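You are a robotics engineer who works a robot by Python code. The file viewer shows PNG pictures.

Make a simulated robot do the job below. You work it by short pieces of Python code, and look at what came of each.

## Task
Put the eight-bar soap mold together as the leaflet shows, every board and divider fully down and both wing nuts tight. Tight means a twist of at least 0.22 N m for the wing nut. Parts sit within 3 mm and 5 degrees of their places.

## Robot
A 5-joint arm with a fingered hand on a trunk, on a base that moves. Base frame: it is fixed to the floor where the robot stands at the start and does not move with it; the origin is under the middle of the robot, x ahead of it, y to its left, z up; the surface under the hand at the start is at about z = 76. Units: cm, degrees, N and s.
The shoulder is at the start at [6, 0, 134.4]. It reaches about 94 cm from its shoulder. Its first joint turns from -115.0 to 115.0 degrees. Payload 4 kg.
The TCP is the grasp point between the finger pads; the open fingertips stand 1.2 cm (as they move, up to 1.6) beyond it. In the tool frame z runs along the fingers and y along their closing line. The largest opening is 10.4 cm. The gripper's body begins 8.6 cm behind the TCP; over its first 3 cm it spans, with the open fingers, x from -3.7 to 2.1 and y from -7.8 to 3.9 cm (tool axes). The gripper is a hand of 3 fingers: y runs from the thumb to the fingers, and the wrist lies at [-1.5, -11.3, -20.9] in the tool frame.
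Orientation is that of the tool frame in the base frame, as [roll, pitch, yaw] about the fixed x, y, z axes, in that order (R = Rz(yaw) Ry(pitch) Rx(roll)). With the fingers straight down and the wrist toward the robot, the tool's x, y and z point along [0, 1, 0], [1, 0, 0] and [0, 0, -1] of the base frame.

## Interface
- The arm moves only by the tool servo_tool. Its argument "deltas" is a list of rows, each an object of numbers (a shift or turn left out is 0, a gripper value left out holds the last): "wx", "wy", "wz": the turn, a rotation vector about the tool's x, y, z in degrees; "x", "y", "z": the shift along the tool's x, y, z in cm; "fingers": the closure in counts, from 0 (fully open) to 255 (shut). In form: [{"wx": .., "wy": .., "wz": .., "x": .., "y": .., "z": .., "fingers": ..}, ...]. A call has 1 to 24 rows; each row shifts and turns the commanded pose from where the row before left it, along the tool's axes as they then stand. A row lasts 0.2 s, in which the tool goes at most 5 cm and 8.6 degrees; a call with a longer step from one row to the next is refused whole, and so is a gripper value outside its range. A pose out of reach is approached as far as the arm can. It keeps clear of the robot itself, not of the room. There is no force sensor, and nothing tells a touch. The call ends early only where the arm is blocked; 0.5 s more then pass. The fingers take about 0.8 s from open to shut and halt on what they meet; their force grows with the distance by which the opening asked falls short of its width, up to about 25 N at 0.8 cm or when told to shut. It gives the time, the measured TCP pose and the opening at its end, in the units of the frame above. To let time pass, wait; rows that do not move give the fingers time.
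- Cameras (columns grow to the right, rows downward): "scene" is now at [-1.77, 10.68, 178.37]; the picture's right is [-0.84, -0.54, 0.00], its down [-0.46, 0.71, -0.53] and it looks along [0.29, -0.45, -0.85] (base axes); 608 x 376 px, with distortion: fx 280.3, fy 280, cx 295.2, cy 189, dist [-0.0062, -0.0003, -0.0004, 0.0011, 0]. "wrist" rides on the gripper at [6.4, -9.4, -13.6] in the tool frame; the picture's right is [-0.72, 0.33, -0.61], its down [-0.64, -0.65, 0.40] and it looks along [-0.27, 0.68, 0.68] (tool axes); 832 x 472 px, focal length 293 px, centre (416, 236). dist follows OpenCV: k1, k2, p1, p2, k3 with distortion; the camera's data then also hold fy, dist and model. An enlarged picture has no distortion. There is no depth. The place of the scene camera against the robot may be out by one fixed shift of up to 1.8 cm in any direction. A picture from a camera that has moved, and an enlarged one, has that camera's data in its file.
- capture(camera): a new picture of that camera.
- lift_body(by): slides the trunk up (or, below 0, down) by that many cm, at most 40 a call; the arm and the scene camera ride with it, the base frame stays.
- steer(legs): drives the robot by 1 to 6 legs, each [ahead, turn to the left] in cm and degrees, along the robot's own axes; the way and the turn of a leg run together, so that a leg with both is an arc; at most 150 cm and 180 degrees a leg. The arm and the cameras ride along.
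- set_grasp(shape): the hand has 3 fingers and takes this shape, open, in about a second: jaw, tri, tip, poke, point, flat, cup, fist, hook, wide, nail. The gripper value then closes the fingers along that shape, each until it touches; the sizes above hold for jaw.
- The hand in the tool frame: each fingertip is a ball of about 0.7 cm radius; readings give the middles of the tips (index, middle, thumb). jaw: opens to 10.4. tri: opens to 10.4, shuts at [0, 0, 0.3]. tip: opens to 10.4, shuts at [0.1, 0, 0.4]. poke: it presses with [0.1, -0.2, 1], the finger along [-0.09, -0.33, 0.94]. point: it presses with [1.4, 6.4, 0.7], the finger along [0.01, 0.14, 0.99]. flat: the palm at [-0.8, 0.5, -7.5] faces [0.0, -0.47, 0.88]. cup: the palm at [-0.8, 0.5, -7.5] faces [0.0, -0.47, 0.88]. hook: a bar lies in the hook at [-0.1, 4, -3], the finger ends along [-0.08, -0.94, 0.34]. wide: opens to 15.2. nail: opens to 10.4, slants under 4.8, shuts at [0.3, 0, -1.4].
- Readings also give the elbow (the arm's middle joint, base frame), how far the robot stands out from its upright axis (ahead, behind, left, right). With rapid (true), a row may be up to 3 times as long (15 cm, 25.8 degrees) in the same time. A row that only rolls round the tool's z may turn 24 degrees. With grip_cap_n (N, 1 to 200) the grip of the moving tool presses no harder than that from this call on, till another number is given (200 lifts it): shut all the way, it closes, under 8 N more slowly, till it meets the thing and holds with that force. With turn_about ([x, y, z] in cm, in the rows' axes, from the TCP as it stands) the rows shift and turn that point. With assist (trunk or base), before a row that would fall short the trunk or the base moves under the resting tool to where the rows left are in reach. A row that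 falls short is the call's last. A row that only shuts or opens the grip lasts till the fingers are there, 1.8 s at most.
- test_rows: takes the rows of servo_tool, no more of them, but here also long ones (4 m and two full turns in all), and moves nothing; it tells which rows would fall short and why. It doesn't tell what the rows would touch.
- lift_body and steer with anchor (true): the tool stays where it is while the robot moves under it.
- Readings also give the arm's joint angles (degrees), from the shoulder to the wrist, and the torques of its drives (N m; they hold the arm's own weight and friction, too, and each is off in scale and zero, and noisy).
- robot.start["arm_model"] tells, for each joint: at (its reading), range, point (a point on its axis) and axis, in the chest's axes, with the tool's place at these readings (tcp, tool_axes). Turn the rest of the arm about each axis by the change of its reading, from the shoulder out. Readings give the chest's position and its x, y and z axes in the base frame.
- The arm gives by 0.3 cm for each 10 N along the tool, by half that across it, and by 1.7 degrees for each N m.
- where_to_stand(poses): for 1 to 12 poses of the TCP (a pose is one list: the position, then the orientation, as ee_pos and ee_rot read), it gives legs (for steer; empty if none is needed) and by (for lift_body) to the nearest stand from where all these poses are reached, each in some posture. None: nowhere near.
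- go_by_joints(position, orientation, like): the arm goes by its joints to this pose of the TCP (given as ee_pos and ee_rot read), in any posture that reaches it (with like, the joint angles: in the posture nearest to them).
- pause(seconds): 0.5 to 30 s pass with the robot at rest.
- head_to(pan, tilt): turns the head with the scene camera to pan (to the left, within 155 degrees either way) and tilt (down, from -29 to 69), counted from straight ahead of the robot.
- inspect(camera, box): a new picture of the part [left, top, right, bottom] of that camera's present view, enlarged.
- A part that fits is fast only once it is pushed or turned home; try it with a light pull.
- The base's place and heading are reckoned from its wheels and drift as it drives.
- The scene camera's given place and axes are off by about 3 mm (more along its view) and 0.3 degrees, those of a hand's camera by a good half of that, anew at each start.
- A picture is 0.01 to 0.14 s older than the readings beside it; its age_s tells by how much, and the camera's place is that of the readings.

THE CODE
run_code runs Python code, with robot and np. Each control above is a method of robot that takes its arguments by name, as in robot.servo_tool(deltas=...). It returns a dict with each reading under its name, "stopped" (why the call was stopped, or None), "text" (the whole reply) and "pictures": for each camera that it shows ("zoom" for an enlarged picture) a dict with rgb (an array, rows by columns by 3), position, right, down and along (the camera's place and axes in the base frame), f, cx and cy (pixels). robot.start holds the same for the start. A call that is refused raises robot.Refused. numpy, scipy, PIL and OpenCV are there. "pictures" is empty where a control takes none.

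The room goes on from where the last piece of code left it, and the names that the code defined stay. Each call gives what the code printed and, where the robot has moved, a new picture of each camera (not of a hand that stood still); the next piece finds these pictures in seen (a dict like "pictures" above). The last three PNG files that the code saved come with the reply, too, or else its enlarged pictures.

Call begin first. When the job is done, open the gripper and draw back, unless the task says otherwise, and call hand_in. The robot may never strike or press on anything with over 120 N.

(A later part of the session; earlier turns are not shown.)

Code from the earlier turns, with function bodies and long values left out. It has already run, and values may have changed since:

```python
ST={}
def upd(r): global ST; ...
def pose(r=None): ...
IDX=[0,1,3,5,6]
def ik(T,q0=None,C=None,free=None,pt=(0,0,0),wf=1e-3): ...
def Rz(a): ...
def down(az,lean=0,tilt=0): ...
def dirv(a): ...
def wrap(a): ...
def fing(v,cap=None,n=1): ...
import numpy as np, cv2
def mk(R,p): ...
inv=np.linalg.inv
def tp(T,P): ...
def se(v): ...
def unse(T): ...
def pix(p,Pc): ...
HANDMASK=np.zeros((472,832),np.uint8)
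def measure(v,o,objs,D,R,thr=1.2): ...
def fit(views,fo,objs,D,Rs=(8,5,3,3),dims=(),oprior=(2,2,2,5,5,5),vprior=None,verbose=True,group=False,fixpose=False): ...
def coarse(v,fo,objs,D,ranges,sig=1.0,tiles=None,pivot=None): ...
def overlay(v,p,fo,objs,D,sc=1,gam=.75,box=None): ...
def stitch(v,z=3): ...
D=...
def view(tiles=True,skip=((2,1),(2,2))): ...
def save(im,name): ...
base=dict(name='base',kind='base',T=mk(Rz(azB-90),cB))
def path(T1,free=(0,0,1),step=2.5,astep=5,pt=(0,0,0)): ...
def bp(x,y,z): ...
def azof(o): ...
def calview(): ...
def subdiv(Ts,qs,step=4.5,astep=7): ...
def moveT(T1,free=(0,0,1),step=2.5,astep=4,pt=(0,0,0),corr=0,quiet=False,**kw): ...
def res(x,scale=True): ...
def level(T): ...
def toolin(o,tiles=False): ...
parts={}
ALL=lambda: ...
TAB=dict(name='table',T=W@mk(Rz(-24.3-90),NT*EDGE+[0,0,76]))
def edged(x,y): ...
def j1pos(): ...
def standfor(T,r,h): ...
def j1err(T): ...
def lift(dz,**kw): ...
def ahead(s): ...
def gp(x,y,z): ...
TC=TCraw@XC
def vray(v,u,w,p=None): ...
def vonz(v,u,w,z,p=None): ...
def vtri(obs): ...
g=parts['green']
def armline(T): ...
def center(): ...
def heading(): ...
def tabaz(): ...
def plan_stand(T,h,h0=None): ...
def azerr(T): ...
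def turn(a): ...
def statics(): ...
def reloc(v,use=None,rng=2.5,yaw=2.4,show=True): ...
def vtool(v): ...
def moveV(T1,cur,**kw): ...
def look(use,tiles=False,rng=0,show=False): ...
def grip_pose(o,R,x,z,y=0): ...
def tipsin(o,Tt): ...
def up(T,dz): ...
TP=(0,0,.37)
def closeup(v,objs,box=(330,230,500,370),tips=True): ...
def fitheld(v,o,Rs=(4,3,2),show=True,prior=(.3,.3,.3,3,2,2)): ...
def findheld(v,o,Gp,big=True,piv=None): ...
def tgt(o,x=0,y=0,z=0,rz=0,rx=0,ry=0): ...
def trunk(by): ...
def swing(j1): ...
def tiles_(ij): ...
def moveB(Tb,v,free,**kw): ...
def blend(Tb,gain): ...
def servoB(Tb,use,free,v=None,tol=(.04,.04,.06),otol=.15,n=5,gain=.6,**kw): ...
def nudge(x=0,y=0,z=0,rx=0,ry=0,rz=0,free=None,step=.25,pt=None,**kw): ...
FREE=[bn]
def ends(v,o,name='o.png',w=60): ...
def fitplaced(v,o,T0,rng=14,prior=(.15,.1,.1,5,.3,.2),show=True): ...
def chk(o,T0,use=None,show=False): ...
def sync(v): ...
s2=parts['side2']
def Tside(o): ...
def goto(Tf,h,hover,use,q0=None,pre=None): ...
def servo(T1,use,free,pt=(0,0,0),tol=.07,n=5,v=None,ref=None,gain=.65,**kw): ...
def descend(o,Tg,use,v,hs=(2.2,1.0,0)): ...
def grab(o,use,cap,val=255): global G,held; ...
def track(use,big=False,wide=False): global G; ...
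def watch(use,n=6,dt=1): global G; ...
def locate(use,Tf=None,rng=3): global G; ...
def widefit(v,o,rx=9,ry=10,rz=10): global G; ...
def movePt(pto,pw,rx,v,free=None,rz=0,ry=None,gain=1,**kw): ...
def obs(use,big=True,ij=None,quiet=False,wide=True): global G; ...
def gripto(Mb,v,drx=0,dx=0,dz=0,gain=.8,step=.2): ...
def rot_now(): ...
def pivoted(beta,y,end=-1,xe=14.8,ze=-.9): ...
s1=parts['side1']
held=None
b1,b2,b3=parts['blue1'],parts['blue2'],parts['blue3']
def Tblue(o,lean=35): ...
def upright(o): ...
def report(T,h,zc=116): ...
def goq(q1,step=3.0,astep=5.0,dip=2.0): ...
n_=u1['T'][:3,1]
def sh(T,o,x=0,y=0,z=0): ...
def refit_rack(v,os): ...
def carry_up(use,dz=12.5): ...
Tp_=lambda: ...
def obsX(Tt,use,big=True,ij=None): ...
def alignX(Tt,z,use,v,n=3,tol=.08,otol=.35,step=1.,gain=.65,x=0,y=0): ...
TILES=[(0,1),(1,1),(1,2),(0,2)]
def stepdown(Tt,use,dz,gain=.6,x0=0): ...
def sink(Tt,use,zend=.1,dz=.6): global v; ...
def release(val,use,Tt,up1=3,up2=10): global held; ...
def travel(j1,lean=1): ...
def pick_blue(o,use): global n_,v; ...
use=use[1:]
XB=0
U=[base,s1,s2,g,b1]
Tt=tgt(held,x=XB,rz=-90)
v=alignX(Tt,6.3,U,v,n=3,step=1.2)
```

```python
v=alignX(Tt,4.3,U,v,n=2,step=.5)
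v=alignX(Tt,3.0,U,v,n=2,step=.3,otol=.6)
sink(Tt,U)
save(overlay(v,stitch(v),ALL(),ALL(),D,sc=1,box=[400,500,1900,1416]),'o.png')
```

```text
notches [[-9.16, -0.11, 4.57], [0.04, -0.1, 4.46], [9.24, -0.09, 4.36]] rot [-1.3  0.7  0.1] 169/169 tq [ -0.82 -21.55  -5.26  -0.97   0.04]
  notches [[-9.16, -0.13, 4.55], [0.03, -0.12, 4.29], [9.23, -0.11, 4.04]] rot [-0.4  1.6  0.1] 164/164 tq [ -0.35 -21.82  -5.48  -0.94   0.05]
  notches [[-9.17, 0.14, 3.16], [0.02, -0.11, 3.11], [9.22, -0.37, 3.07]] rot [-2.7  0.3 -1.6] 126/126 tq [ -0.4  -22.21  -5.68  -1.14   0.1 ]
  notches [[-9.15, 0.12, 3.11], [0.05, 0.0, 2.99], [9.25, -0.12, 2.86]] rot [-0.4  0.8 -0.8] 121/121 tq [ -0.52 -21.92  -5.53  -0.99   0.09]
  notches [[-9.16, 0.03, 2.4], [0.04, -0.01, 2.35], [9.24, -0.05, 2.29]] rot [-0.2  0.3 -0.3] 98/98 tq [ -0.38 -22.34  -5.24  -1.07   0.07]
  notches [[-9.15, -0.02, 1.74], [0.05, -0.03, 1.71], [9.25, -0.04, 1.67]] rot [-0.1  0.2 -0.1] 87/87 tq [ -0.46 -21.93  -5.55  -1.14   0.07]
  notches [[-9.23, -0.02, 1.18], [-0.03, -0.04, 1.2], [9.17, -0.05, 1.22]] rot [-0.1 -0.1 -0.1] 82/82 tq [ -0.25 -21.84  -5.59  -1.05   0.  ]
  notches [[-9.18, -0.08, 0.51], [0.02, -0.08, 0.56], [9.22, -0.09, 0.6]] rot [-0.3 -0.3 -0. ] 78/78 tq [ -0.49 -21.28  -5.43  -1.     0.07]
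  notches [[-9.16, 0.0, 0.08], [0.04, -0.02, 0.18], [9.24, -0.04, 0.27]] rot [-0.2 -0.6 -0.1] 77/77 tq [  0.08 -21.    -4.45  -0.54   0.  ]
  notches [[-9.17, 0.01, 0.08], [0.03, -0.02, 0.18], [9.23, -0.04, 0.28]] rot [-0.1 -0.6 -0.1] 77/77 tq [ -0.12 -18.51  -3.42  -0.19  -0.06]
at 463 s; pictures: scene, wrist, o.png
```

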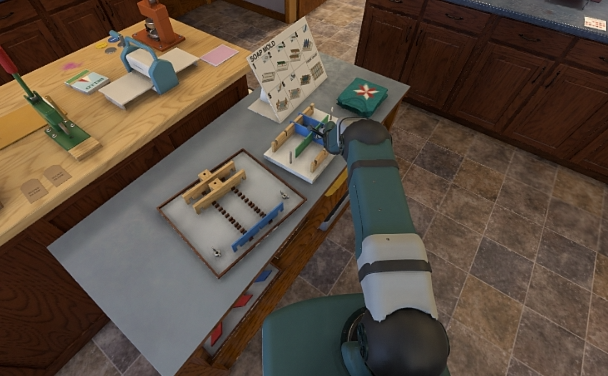

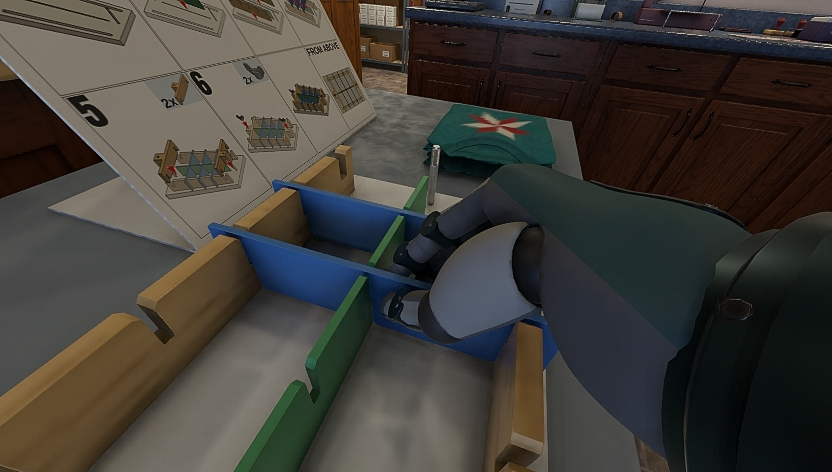

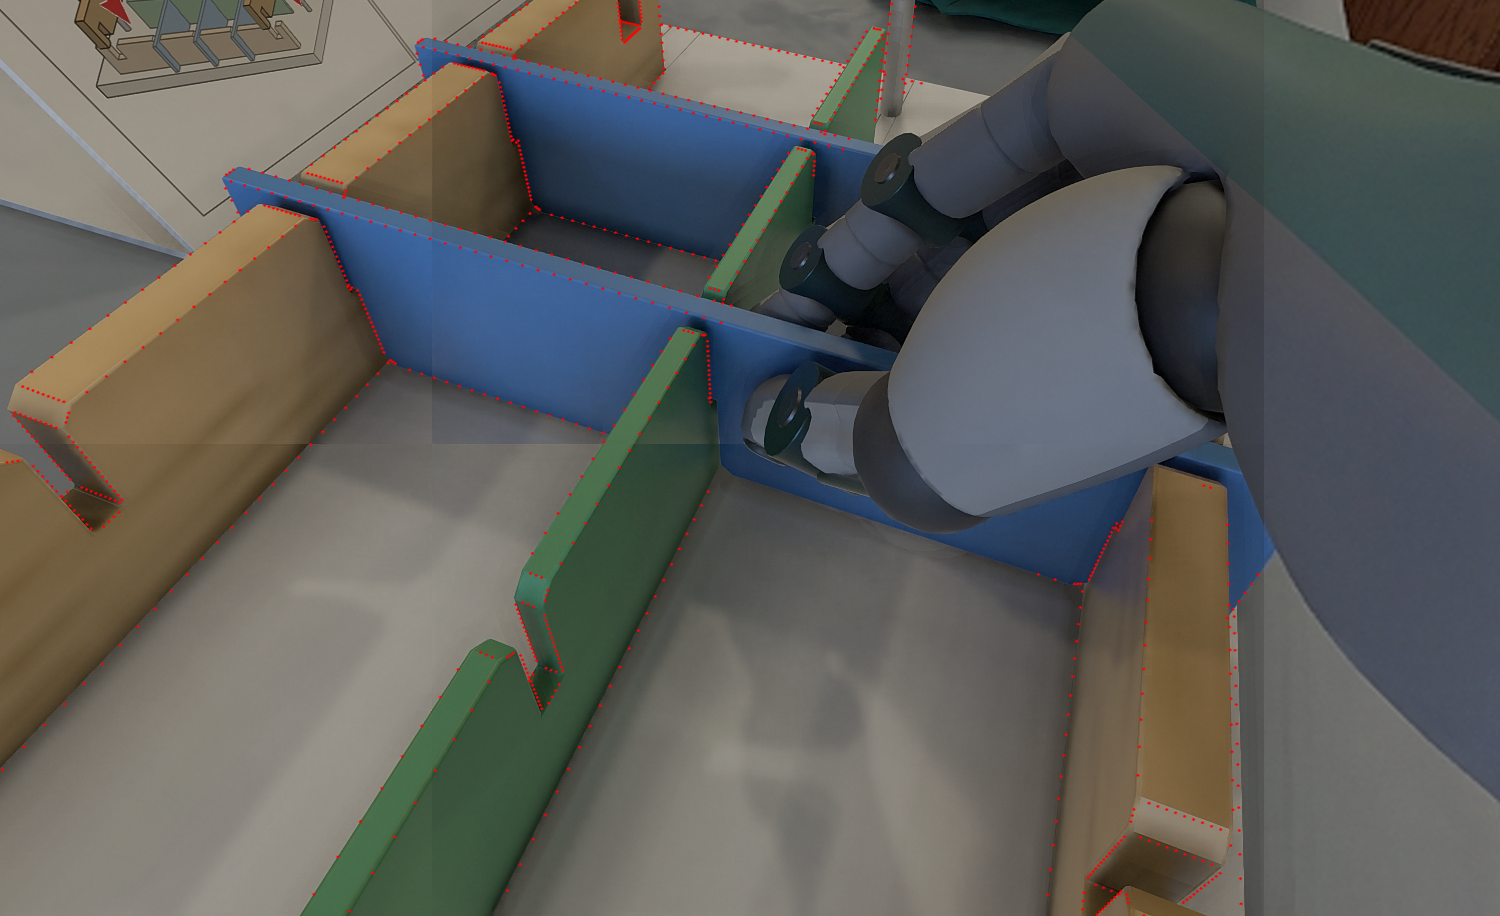

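```python
im=release(215,U,Tt); save(im,'o2.png')
travel(-79)
use=[parts[k] for k in ['blue3','end1','end2']]
pick_blue(b3,use); use=use[1:]
v=grab(b3,use,12)
lift(1.8,free=n_,pt=TP,step=.4); v=track(use,wide=True); v=watch(use,2)
print(tp(held['T'],[[-11.2,0,0],[11.2,0,0]])[:,2]-parts['end1']['T'][2,3])
save(closeup(v,[held]),'o.png')
```

```text
fit blue2 inl 105/112 med 0.20
  d blue2 [ 0.037 -0.003  0.028  0.104 -0.069  0.051] sd [0.012 0.014 0.028 0.176 0.26  0.159]
  seated blue2 [ 0.04 -0.    0.13  0.1  -0.07  0.05]
  turned -40.68 [-6.87, -1.68, -112.0] None
  plan 46.5 36.2 42.6
  drove 46.52 [-23.21, -43.75, -111.5] None
  turned 40.53 [-23.65, -43.39, -69.9] None
  q [-77.2  39.  129.1 -37.2  49.3] 0.0 [-0. -0. -1.]
  coarse [-1.   -0.75  0.    0.    0.    0.  ] score 2.89
  coarse [ 0.  -0.1  0.1  0.   0.   0. ] score 3.57
  fit blue3 inl 213/220 med 0.27
  fit end1 inl 117/122 med 0.26
  fit end2 inl 143/148 med 0.20
  d blue3 [ 0.034  0.001  0.021 -0.078 -0.015  0.119] sd [0.009 0.01  0.027 0.052 0.114 0.034]
  reloc shift [-0.97 -0.85  0.12 -0.   -0.    0.12]
  azerr [ 0.48  0.29 35.24] edge 41.7
  coarse [0. 0. 0. 0. 0. 0.] score 3.70
blue3 [-0.    0.01  0.02  0.06  0.04  0.02]
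  servo [1.1  0.74 9.38] [ 0.09 -0.07 -1.18]
  servo [0.04 0.18 0.1 ] [0.19 0.21 0.02]
  servo [0.13 0.12 0.1 ] [ 0.01  0.15 -0.04]
  servo [ 0.04 -0.08 -0.17] [-0.05  0.23  0.09]
  servo [ 0.04 -0.11  1.43] [-0.05  0.23  0.09]
  servo [-0.07 -0.08  0.13] [-0.11  0.25  0.14]
  servo [-0.05  0.05 -0.  ] [ 0.14  0.67 -0.17]
  servo [-0.05  0.08  1.1 ] [ 0.14  0.67 -0.17]
  servo [-0.09  0.15  0.08] [ 0.11  0.52 -0.06]
  servo [-0.    0.05  0.04] [-0.17  0.23 -0.06]
[[ 1.403  1.328  4.117]
 [ 2.907  1.344  3.092]
 [ 2.155 -1.264  3.703]]
  w 0.0 [[0.88, 0.59, 0.39], [-0.88, 0.61, 0.34], [0.02, -0.79, 0.33]]
  fit blue3 inl 163/168 med 0.24
  d blue3 [ 0.     0.002 -0.013 -0.043  0.011  0.011] sd [0.009 0.009 0.02  0.163 0.165 0.082]
  moved [ 0.08 -0.02  0.01 -0.09 -0.17  0.74] tips [[1.47, 0.68, 4.14], [2.93, 0.68, 3.16], [2.18, -0.71, 3.7]]
  move err [-0.01 -0.1  -0.14] ori [0. 0. 0.] q [-78.6  57.  121.2 -47.1  49.8]
  coarse [ 0.  0.  0.  0. -1.  2.] score 3.64
  fit blue3 inl 176/176 med 0.12
  d blue3 [ 0.001 -0.015  0.035 -0.247  0.054 -0.257] sd [0.022 0.025 0.047 0.442 0.402 0.204]
  dG [ 0.07 -0.09 -0.   -0.25 -0.95  1.74] tips [[1.62, 0.61, 4.13], [2.94, 0.66, 3.12], [2.16, -0.7, 3.66]]
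[ 0.    0.02 -0.    0.17 -0.06 -0.32] [[0.78, 0.49, 0.3], [-0.88, 0.61, 0.34], [0.02, -0.79, 0.33]] 0.0
[ 0.   -0.    0.    0.01 -0.   -0.01] [[0.78, 0.49, 0.3], [-0.88, 0.61, 0.34], [0.02, -0.79, 0.33]] 0.0
[1.594 2.035]
at 498 s; pictures: scene, wrist, o2.png, o.png
```

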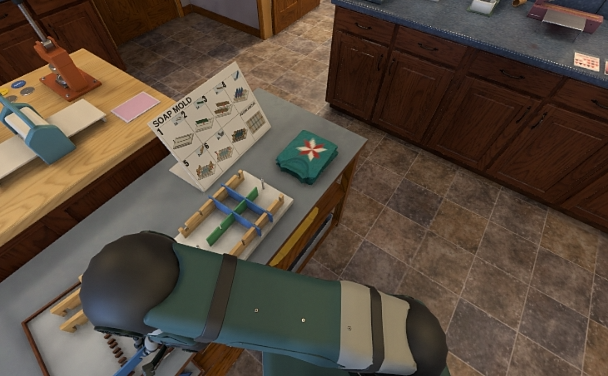

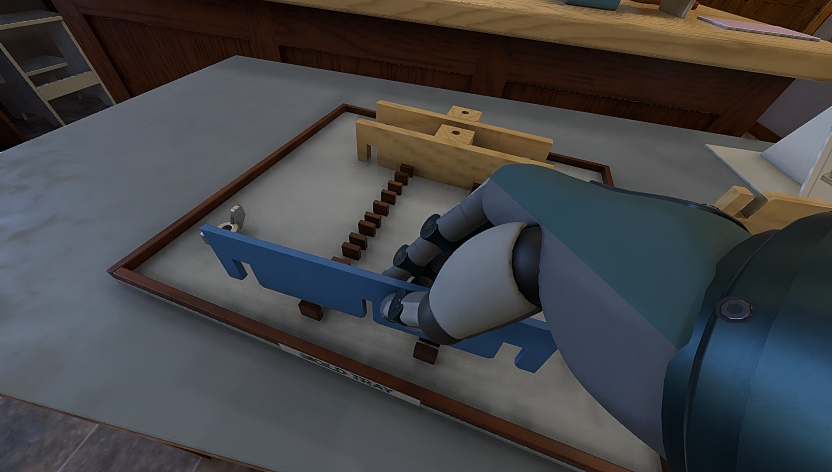

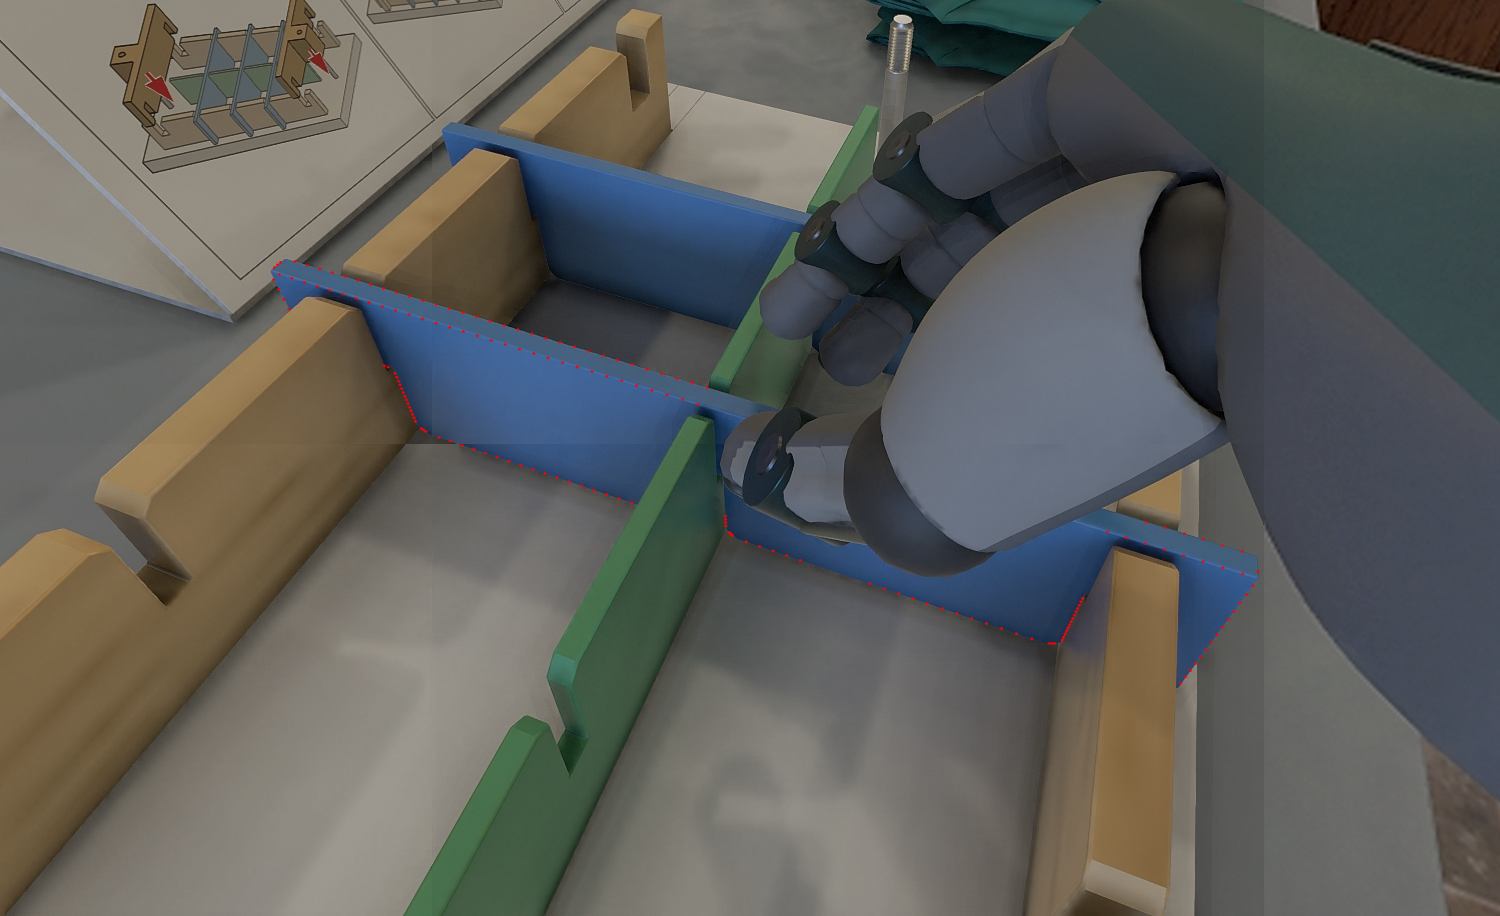

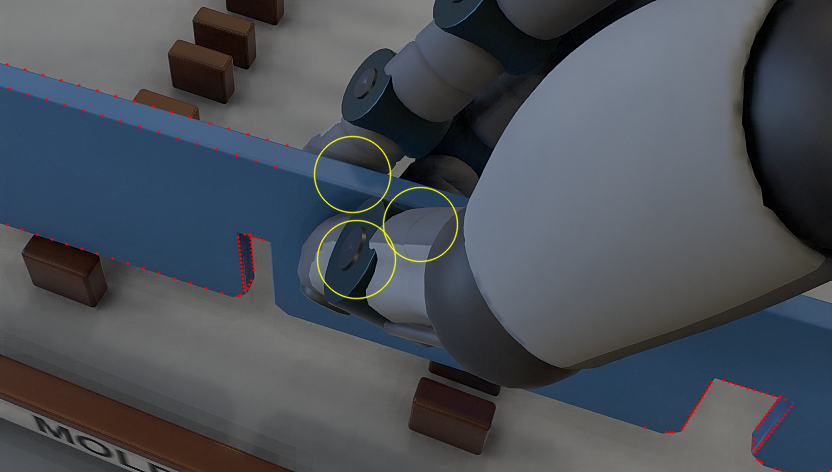

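```python
carry_up(use)
XB=-6.225
U=[base,s1,s2,g,b1,b2]
v=goto(Tp_,tabaz()-50,11,U,q0=[2,60,0,70,0,-8,49]); FREE[0]=base['T'][:3,0]
Tt=tgt(held,x=XB,rz=-90)
v=alignX(Tt,6.5,U,v,n=3,step=1.2)
save(overlay(v,stitch(v),ALL(),ALL(),D,sc=1,box=[400,500,1900,1416]),'o.png')
```

```text
move err [-0.22  0.06  0.06] ori [0. 0. 0.] q [-78.6  34.6 130.4 -33.9  49.8]
  coarse [0. 0. 0. 0. 0. 1.] score 3.52
  fit blue3 inl 173/174 med 0.12
  d blue3 [ 0.037  0.011  0.002  0.158 -0.652 -0.187] sd [0.023 0.025 0.048 0.44  0.415 0.21 ]
  dG [ 0.04 -0.03  0.    0.16 -0.65  0.81] tips [[1.4, 0.71, 4.15], [3.02, 0.72, 3.1], [2.15, -0.69, 3.64]]
  bottom above base 12.575543693748955
  turned -40.74 [-23.74, -43.63, -111.2] None
  plan -53.3 60.4 41.4
  drove -53.26 [-4.81, 4.72, -111.4] None
  turned 40.54 [-4.87, 5.02, -70.3] None
  q [ 3.3 61.5 73.4 -4.8 51.7] 0.0 [ 0.  -0.   0.5]
  coarse [ 0.  0.  0. -2. -1.  1.] score 3.79
  fit blue3 inl 146/165 med 0.20
  d blue3 [-0.004  0.007 -0.01   0.243 -0.052 -0.014] sd [0.009 0.011 0.019 0.172 0.156 0.085]
  dG [ 0.03 -0.1  -0.11 -1.67 -1.63  1.  ]
  coarse [0.5 1.  0.  0.  0.  0.6] score 2.57
  coarse [ 0.1  0.  -0.1  0.   0.  -0.2] score 3.30
  fit base inl 105/130 med 0.57
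  fit side1 inl 78/109 med 0.58
  fit side2 inl 260/298 med 0.33
  fit green inl 89/108 med 0.47
  fit blue1 inl 52/55 med 0.16
  fit blue2 inl 6/7 med 0.24
  d base [-0.026 -0.009  0.056  0.063 -0.069  0.029] sd [0.006 0.006 0.013 0.082 0.046 0.023]
  reloc shift [ 0.57  0.99 -0.04 -0.   -0.    0.43]
  azerr [ 1.48  1.54 59.61] edge 41.9
  notches [[-9.33, 0.08, 6.86], [-0.13, 0.09, 6.63], [9.07, 0.11, 6.39]] rot [0.1 1.4 0.1] 167/167 tq [ -0.71 -22.51  -5.17  -1.07   0.07]
  notches [[-9.17, 0.01, 6.82], [0.02, 0.01, 6.59], [9.22, 0.02, 6.36]] rot [0.2 1.4 0. ] 167/167 tq [ -0.83 -22.46  -5.45  -1.13   0.08]
at 522 s; pictures: scene, wrist, o.png
```

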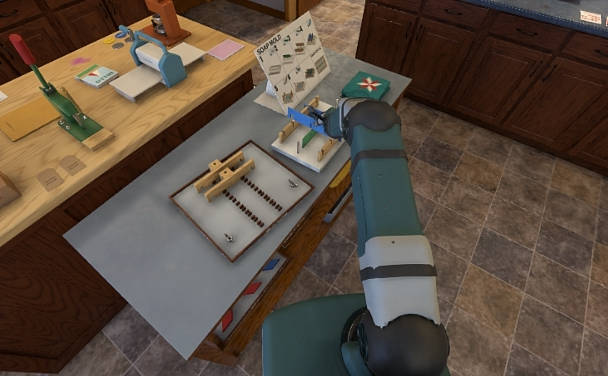

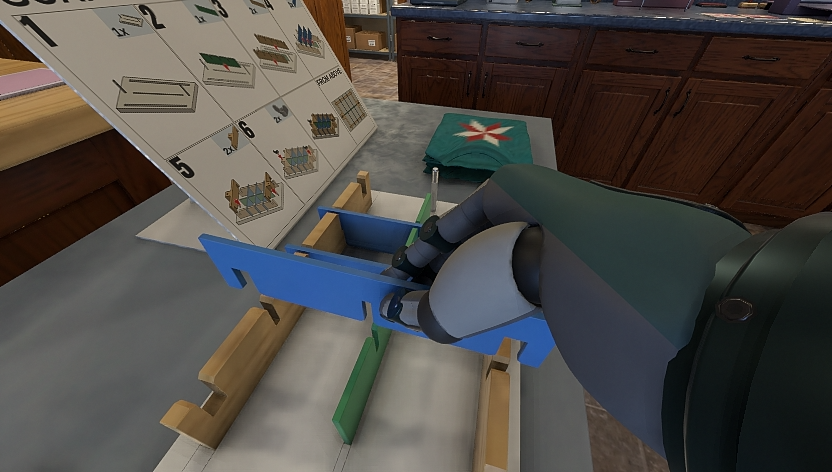

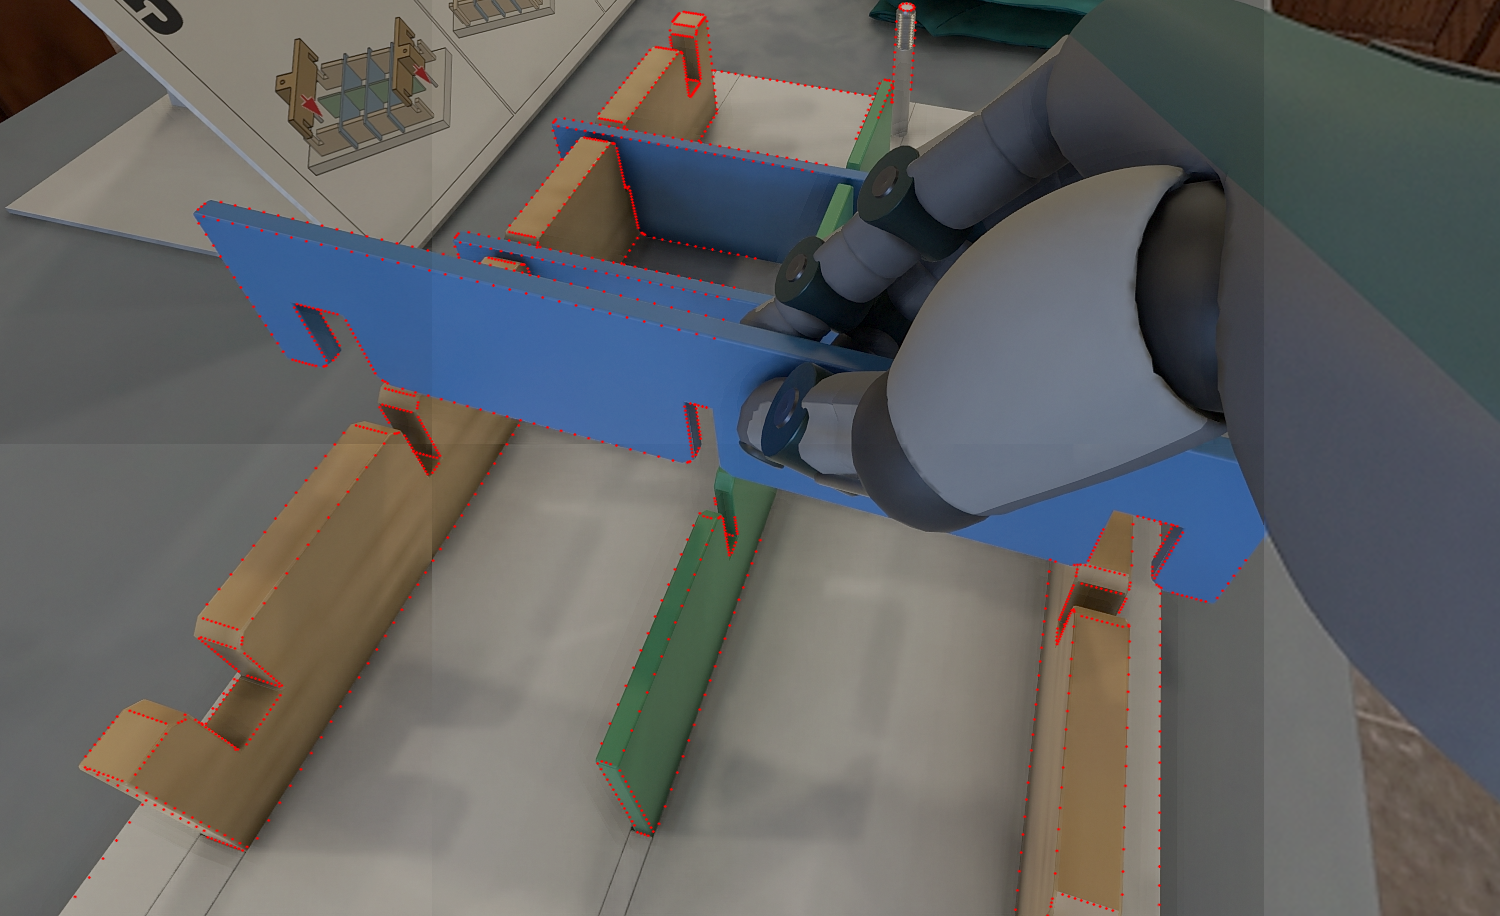

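```python
v=alignX(Tt,4.3,U,v,n=2,step=.5)
v=alignX(Tt,3.0,U,v,n=2,step=.3,otol=.6)
sink(Tt,U)
zc=(inv(Tt)@held['T'])[2,3]
if zc<.3: save(release(215,U,Tt),'o.png')
```

```text
notches [[-9.26, -0.05, 4.53], [-0.06, -0.03, 4.31], [9.13, -0.02, 4.09]] rot [0.2 1.4 0.1] 160/160 tq [ -0.49 -22.19  -5.34  -1.12   0.05]
  notches [[-9.13, -0.0, 3.17], [0.06, -0.01, 2.99], [9.26, -0.03, 2.8]] rot [-0.1  1.2 -0.1] 120/120 tq [ -0.57 -21.51  -5.21  -1.1    0.05]
  notches [[-9.16, 0.0, 2.62], [0.04, 0.01, 2.46], [9.24, 0.02, 2.29]] rot [-0.3  1.   0.1] 103/103 tq [ -0.24 -22.03  -5.18  -1.06   0.02]
  notches [[-9.2, -0.06, 1.96], [0.0, -0.05, 1.82], [9.2, -0.04, 1.68]] rot [0.  0.9 0.1] 85/85 tq [ -1.14 -21.43  -5.62  -0.93   0.11]
  notches [[-9.21, 0.02, 1.39], [-0.02, 0.01, 1.32], [9.18, -0.0, 1.25]] rot [ 0.   0.4 -0.1] 82/82 tq [ -0.56 -21.72  -5.34  -1.06   0.09]
  notches [[-9.22, -0.04, 0.81], [-0.02, -0.04, 0.7], [9.18, -0.04, 0.58]] rot [0.  0.7 0. ] 78/78 tq [ -0.46 -21.59  -5.13  -0.98   0.07]
  notches [[-9.18, -0.04, 0.08], [0.02, -0.06, 0.17], [9.22, -0.08, 0.26]] rot [-0.8 -0.6 -0.1] 74/74 tq [ -0.38 -19.77  -4.12  -0.34  -0.05]
  notches [[-9.18, -0.04, 0.07], [0.02, -0.06, 0.16], [9.22, -0.08, 0.25]] rot [-0.5 -0.6 -0.1] 72/72 tq [  0.44 -18.58  -3.35  -0.18  -0.12]
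  fit blue3 inl 91/97 med 0.22
  d blue3 [ 0.034 -0.055  0.046  0.138 -0.252 -0.002] sd [0.013 0.015 0.032 0.192 0.287 0.159]
  seated blue3 [ 0.03 -0.06  0.15  0.14 -0.25 -0.  ]
at 536 s; pictures: scene, wrist, o.png
```

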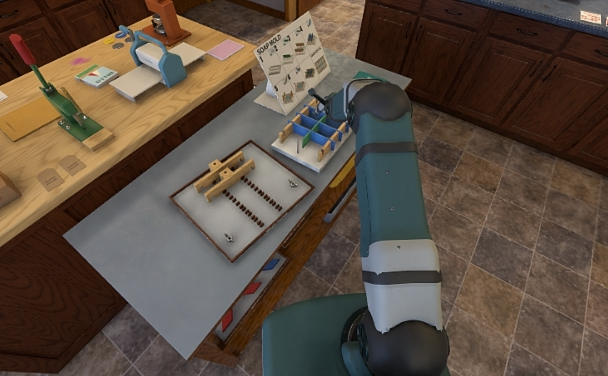

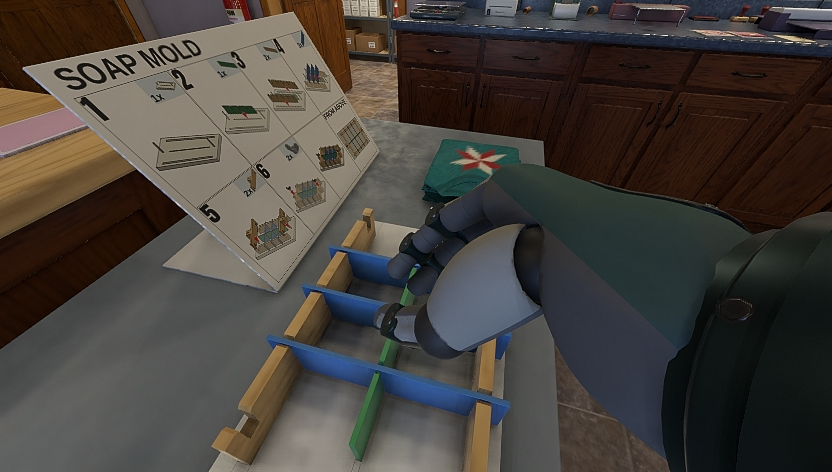

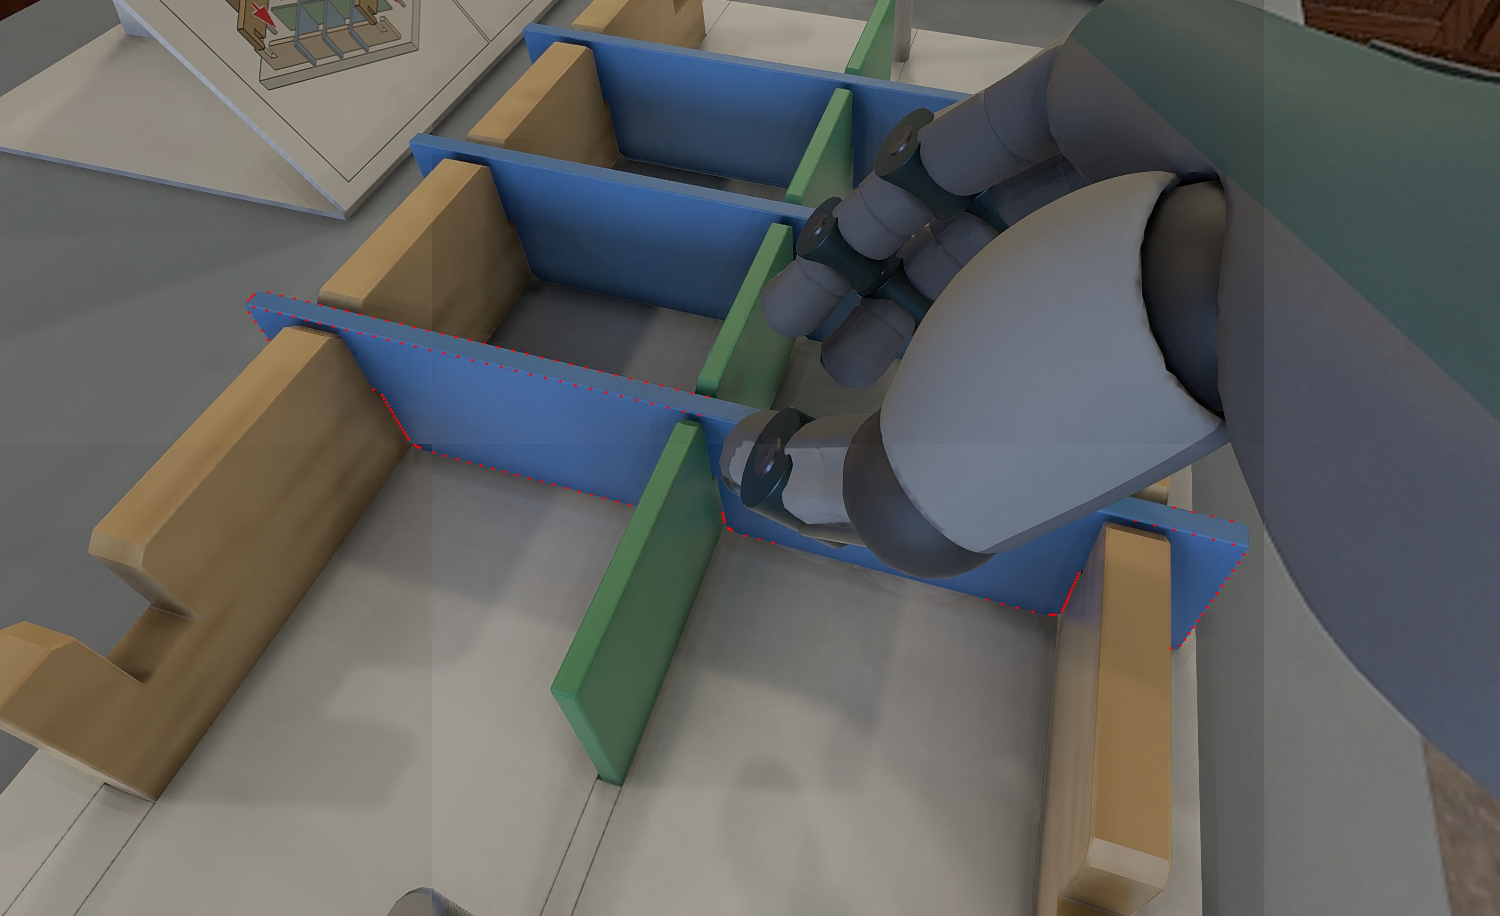

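```python
e1,e2=parts['end1'],parts['end2']
def thumb_pose(o,R,P,ty): return mk(R,tp(o['T'],P)[0]-R@[0,ty,.28])
def Tend2(): return thumb_pose(e2,down(azof(e2),19,12),[1.0,-1.42,3.9],-3.34)
def Tend1(): return thumb_pose(e1,down(azof(e1),-32,0),[-1.05,-1.65,3.5],-3.34)
def plan2(T,dist,h=0):
    w,d,n=armline(T); Rt=TAB['T'][:3,:3]; c=center(); c=c+Rt[:,1]*(edged(*c[:2])-dist); j=c+6*dirv(tabaz()+h)
    s=((w-j)@n)/(Rt[:,0]@n); return s,(w-j-s*Rt[:,0])@d,c+s*Rt[:,0]
def report2(T,dist=35,zc=112):
    s_,r_,c=plan2(T,dist); w,d,n=armline(T); best=None
    for j7 in (-50,50):
        r=ik(T,q0=[0,60,0,70,0,0,j7],C=mk(Rz(tabaz()),[c[0],c[1],zc]))
        if best is None or np.abs(r[2]).sum()+r[1]<np.abs(best[2]).sum()+best[1]: best=r
    print('az %.1f drive %.1f r %.1f'%(np.degrees(np.arctan2(d[1],d[0]))-tabaz(),s_,r_),'centre',tp(inv(TAB['T']),c)[0][:2].round(1),best[0][IDX].round(1),round(best[1],2),best[2].round(1))
tips128=np.array([[.8,3.25,.38],[-.9,3.2,.38],[0,-3.34,.28]])
for o,T,x,rz in ((e2,Tend2(),12.8,-90),(e1,Tend1(),-12.8,90)):
    print(o['name'],tp(inv(o['T'])@T,tips128).round(2).tolist()); report2(T); report2(up(T,11))
    Tq=tgt(o,x=x,rz=rz)@inv(o['T'])@T; report2(Tq); report2(up(Tq,12)); print('   cam/wrist',tp(inv(base['T'])@Tq,[TC[:3,3],[-1.5,-11.35,-20.9]]).round(1).tolist())
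print(unse(inv(e1['T'])@e2['T']), ST['chest position'])
```

```text
end2 [[-0.23, 5.01, 2.77], [1.38, 4.96, 2.23], [1.0, -1.42, 3.9]]
az 26.8 drive 67.0 r 62.4 centre [ -3.8 -35. ] [-26.8  68.3  61.9  18.8  39.2] 0.0 [0. 0. 0.]
az 26.8 drive 67.0 r 62.4 centre [ -3.8 -35. ] [-26.8  56.4  65.5  27.1  39.2] 0.0 [0. 0. 0.]
az -54.0 drive 31.9 r 57.8 centre [-38.9 -35. ] [54.  58.6 78.6 11.8 39.2] 0.0 [ 0. -0.  0.]
az -54.0 drive 31.9 r 57.8 centre [-38.9 -35. ] [54.  45.9 80.4 22.7 39.2] 0.0 [ 0. -0.  0.]
   cam/wrist [[8.4, 0.3, 19.8], [7.9, -9.7, 24.6]]
end1 [[-1.68, 4.94, 2.99], [-0.23, 4.89, 3.89], [-1.05, -1.65, 3.5]]
az -43.3 drive -28.0 r 65.6 centre [-98.8 -35. ] [ 43.3  78.3  45.2   9.2 -46.1] 0.0 [-0.  0. -0.]
az -43.3 drive -28.0 r 65.6 centre [-98.8 -35. ] [ 43.3  65.4  51.9  15.3 -46.1] 0.0 [-0.  0. -0.]
az 55.9 drive 115.5 r 57.9 centre [ 44.7 -35. ] [-55.9  61.7  77.   -6.  -46.1] 0.0 [-0. -0. -0.]
az 55.9 drive 115.5 r 57.9 centre [ 44.7 -35. ] [-55.9  48.2  80.3   4.1 -46.1] 0.0 [-0. -0. -0.]
   cam/wrist [[-5.2, -13.7, 11.7], [-3.1, -11.0, 22.3]]
[-0.198  6.192  0.    -0.    -0.     0.015] [-4.9, 5.04, 118.55]
at 536 s; pictures: none, as the robot has not moved
```

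```python
def backoff(dist=41.5):
    e=edged(*center()[:2])
    if e<dist-2:
        c_=dirv(heading())@TAB['T'][:3,1]; assert c_>.7; ahead(-(dist-e)/c_)
def goto2(Tf,hover,use,q0,dist=35,j1=None):
    backoff(); par=tabaz()-90
    if abs(wrap(par-heading()))>2.5: turn(wrap(par-heading()))
    s_,r_,c=plan2(Tf(),dist); print('  plan',round(s_,1),round(r_,1)); ahead(s_)
    if j1 is not None: swing(j1)
    turn(wrap(tabaz()-heading())); ahead(edged(*center()[:2])-dist)
    qq,e,eo=ik(up(Tf(),hover),q0=q0,free=[0,0,1]); print('  q',qq[IDX].round(1),round(e,3),eo.round(1)); assert e<.05
    swing(qq[0]); goq(qq,step=2)
    return locate(use,Tf)
travel(-40); print(pose()[:3,3]); fing(127); print(ST['grip_width'],ST['fingertips'])
trunk(-4)
use=[e2,e1]
v=goto2(Tend2,10,use,[-27,56,0,65,0,27,39])
upd(robot.head_to(pan=15,tilt=55))
save(overlay(v,stitch(v),ALL(),ALL(),D,sc=.7,box=[0,0,1900,1416]),'o.png')
```

```text
[ 50.69 -27.66  94.75]
5.15 [[0.9, 3.29, 0.46], [-0.94, 3.28, 0.41], [-0.05, -3.38, 0.32]]
  turned -40.14 [-5.07, 5.02, -111.4] None
  plan 66.9 62.4
  drove 66.95 [-28.82, -55.59, -111.6] None
  turned 91.0 [-29.11, -55.85, -20.6] None
  drove 8.46 [-20.82, -58.68, -20.9] None
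  q [-26.   58.6  67.9  22.5  39.2] 0.0 [-0.  -0.  -1.1]
  coarse [-2.5 -2.5  0.   0.   0.   1.2] score 3.01
  coarse [0.  0.  0.  0.  0.  0.2] score 4.01
  fit end2 inl 221/258 med 0.35
  fit end1 inl 145/187 med 0.32
  d end2 [-0.023 -0.059  0.025 -0.019 -0.166 -0.149] sd [0.009 0.006 0.023 0.086 0.119 0.024]
  reloc shift [-2.52 -2.56  0.02  0.    0.    1.25]
  azerr [ 0.62  0.67 61.18] edge 33.6
at 562 s; pictures: scene, wrist, o.png
```

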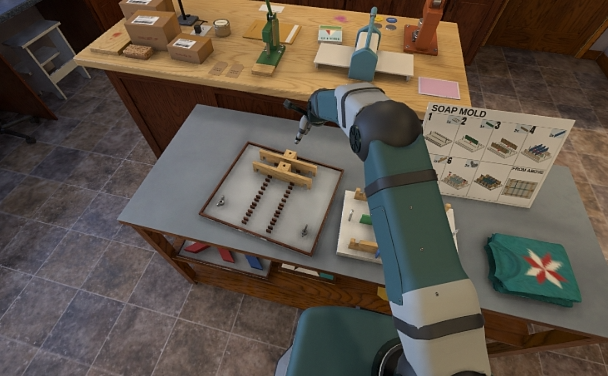

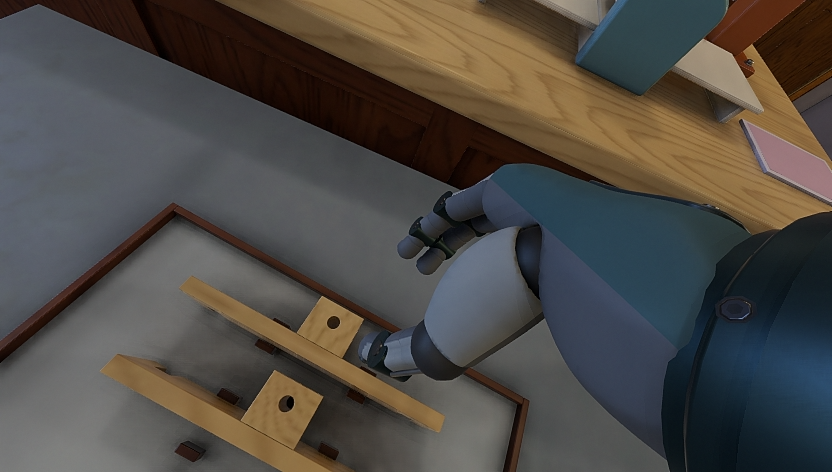

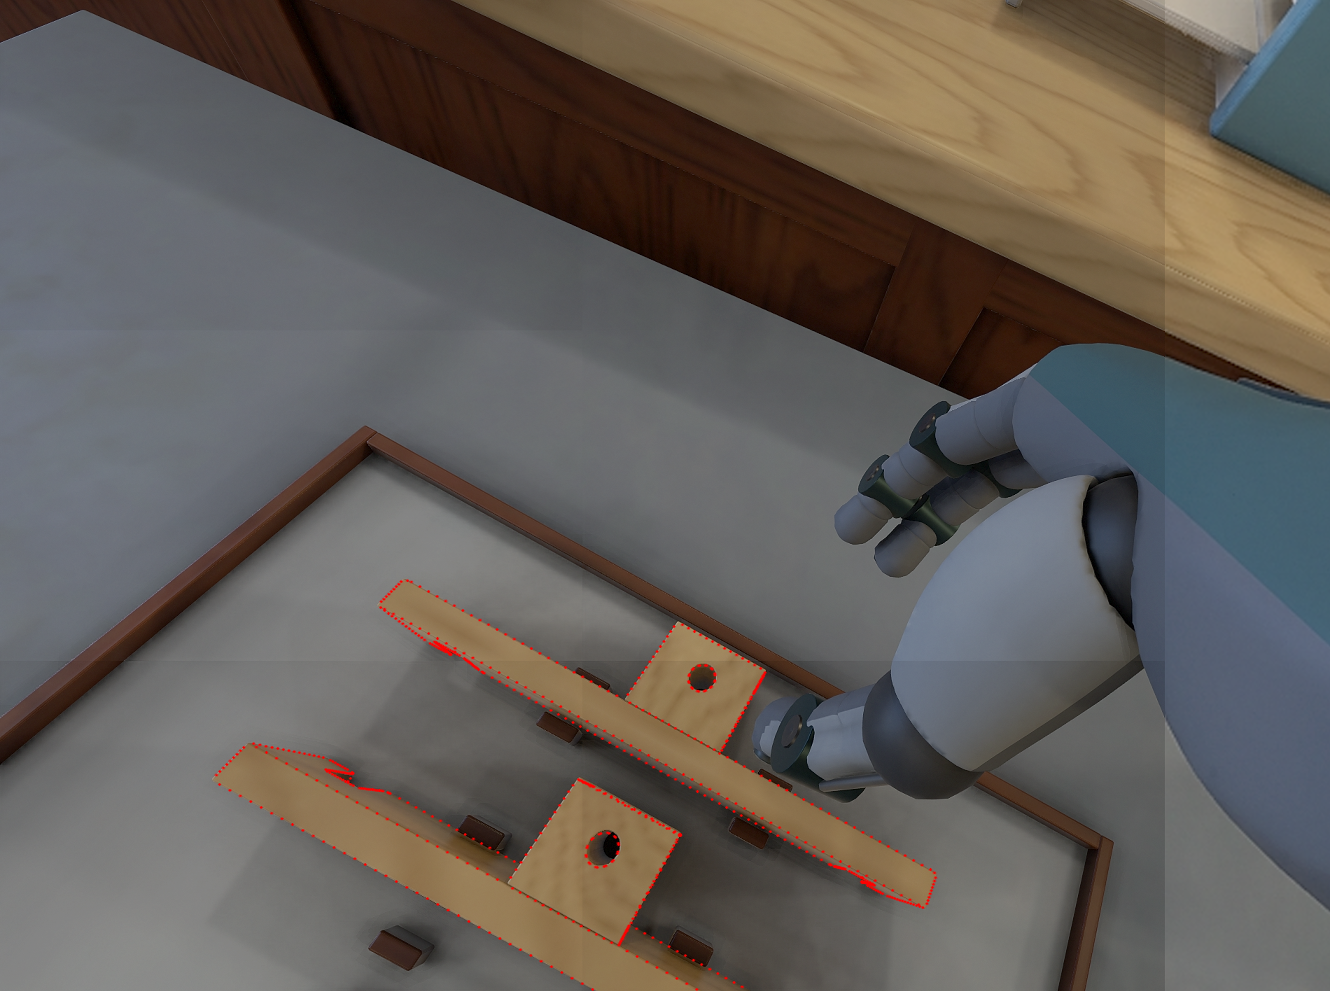

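```python
_view=view
def view(tiles=True,skip=((2,1),(2,2))):
    v=_view(tiles,skip); M=HANDMASK.copy(); uv=pix(v['full'],tp(inv(TC),ST['fingertips']))
    t=tuple(int(a) for a in uv[2]); cv2.circle(M,t,26,1,-1); cv2.line(M,(t[0]+8,t[1]+5),(t[0]+62,t[1]+8),1,62)
    for k in (0,1):
        t=tuple(int(a) for a in uv[k]); cv2.line(M,t,(t[0]+45,t[1]-35),1,44)
    v['mask']=M; return v
va=v; n_=e2['T'][:3,1]
v=servo(up(Tend2(),4.2),use,n_,TP,v=v,n=3,tol=.12,step=1.5)
vb=look(use,tiles=tiles_(TILES))
for o in (e1,e2): o['prior']=(.1,.1,.05,.2,.1,.2)
va['Tn']=va['Tc'].copy(); vb['Tn']=vb['Tc'].copy()
fit([va,vb],[e1,e2],ALL(),D,Rs=(5,4,3),dims=['Ll','Ly','Lz','Et','Lw','Lr','EL'],vprior=[.05,.05,.05,.08,.08,.08])
print(unse(inv(e1['T'])@e2['T'])); print(tipsin(e2,vtool(vb)))
save(overlay(vb,stitch(vb),ALL(),ALL(),D,sc=.9,box=[200,400,1700,1416]),'o.png')
```

```text
servo [2.56 2.35 6.  ] [ 0.15  0.22 -2.33]
  servo [ 0.23  0.09 -0.09] [-0.27  0.19 -0.11]
  servo [ 0.11  0.03 -0.09] [0.21 0.19 0.37]
  fit end1 inl 317/342 med 0.23
  fit end2 inl 395/430 med 0.33
  d end1 [ 0.001  0.007  0.002  0.053 -0.033  0.009] sd [0.036 0.037 0.036 0.088 0.088 0.061]
  d end2 [-0.003 -0.01   0.002 -0.029  0.002  0.012] sd [0.037 0.037 0.033 0.097 0.078 0.057]
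  dims {'Ll': (3.422, 0.012), 'Ly': (2.615, 0.014), 'Lz': (5.09, 0.046), 'Et': (1.178, 0.006), 'Lw': (4.005, 0.014), 'Lr': (0.51, 0.009), 'EL': (22.326, 0.037)}
[-0.201  6.175 -0.006 -0.083  0.034  0.018]
[[-0.262  5.063  6.847]
 [ 1.492  5.078  6.288]
 [ 1.181 -1.427  7.947]]
at 564 s; pictures: scene, wrist, o.png
```

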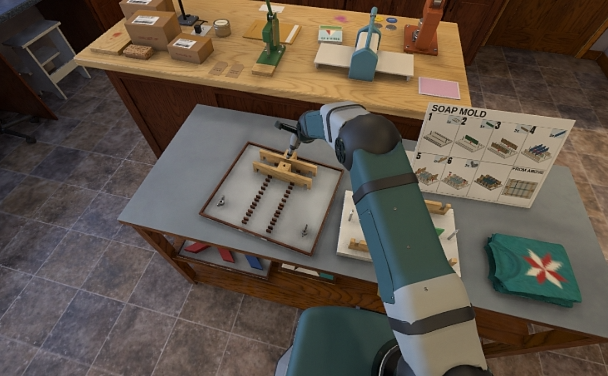

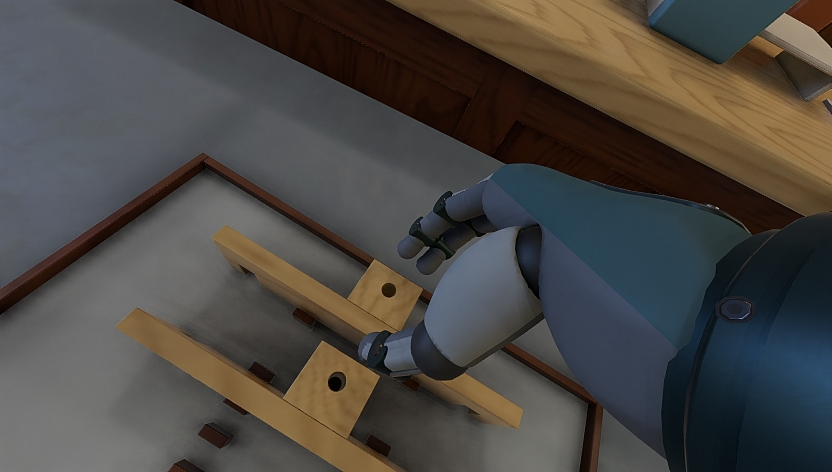

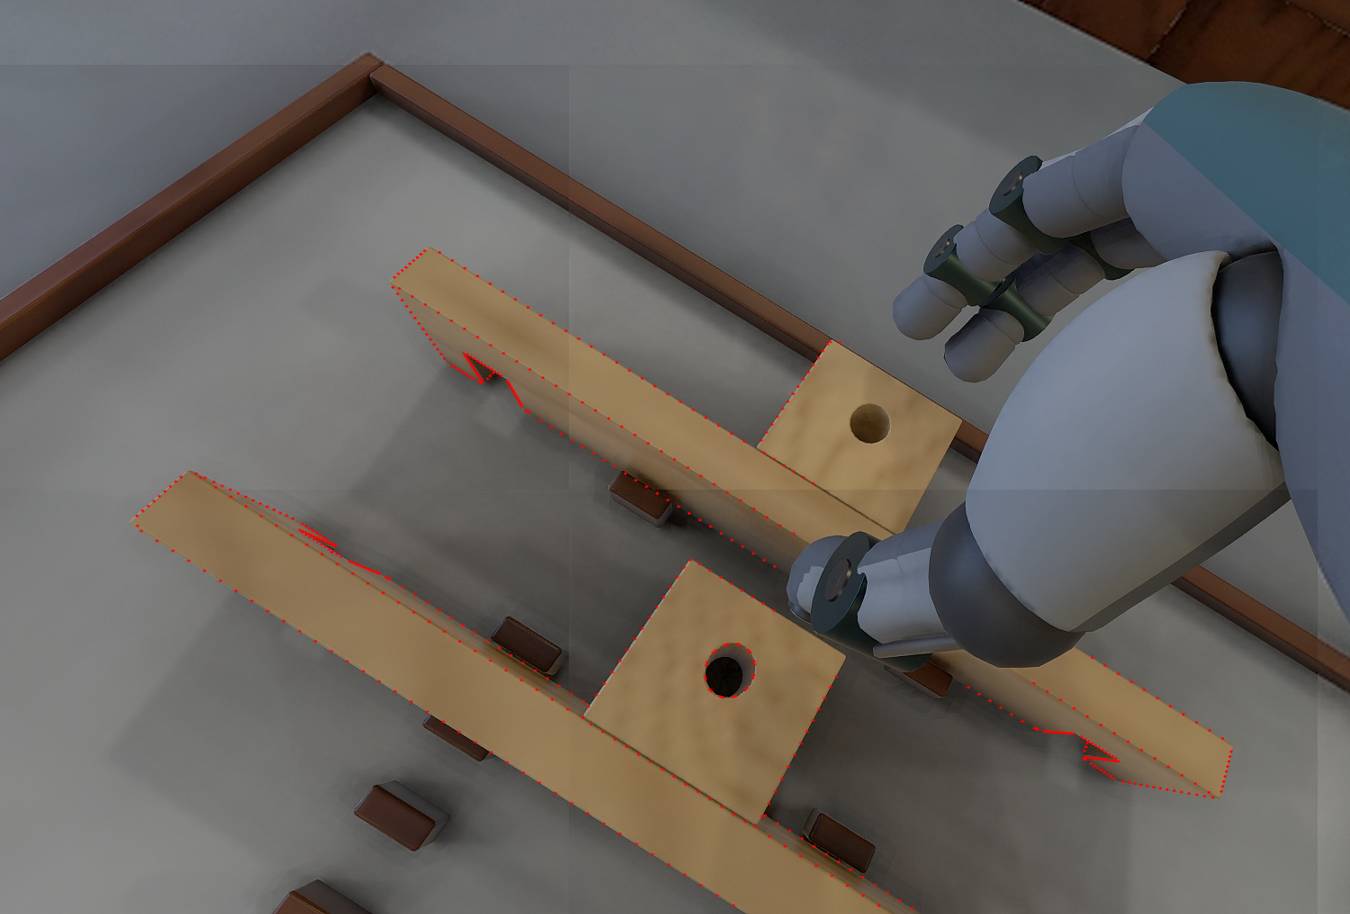

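```python
def Tend2(): return thumb_pose(e2,down(azof(e2),19,12),[1.0,-1.36,4.0],-3.36)
Te=Tend2()
v=servo(up(Te,2.0),use,n_,TP,v=vb,n=3,tol=.06,step=.6,ref=e2); print(tipsin(e2,vtool(v))[2],ST['joint torques'])
for h_ in (1.2,.6,0):
    v=servo(up(Te,h_),use,n_,TP,v=v,n=1,tol=.08,step=.2,ref=e2); print(tipsin(e2,vtool(v))[2],ST['joint torques'])
print(tipsin(e2,vtool(v)))
save(closeup(v,[e1,e2],box=(300,220,520,400)),'o.png')
```

```text
servo [ 0.12 -0.04  2.01] [0.19 0.27 0.38]
  servo [-0.03 -0.03  0.23] [-0.02  0.47 -0.  ]
  servo [-0.03  0.01  0.03] [ 0.03  0.53 -0.01]
[ 1.01  -1.381  5.979] [-0.77, -20.6, -0.26, -5.18, -0.02, -0.72, 0.07]
  servo [-0.03  0.01  0.83] [ 0.03  0.53 -0.01]
  servo [-0.02  0.08  0.13] [ 0.02  0.46 -0.02]
[ 1.024 -1.314  5.277] [-0.46, -21.34, 0.09, -5.42, 0.01, -0.68, 0.01]
  servo [-0.02  0.07  0.73] [ 0.02  0.46 -0.02]
  servo [-0.07 -0.01 -0.02] [-0.09  0.36 -0.08]
[ 0.813 -1.271  4.448] [-0.95, -21.44, 0.19, -4.44, 0.05, -0.55, 0.0]
  servo [-0.07 -0.01  0.58] [-0.09  0.36 -0.08]
  servo [ 0.02  0.05 -0.01] [-0.18  0.28 -0.24]
[ 0.956 -1.33   4.015] [-1.97, -19.85, 0.25, -3.99, -0.04, -0.16, -0.06]
[[-0.322  5.162  2.81 ]
 [ 1.431  5.153  2.25 ]
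 [ 0.956 -1.33   4.015]]
at 569 s; pictures: scene, wrist, o.png
```

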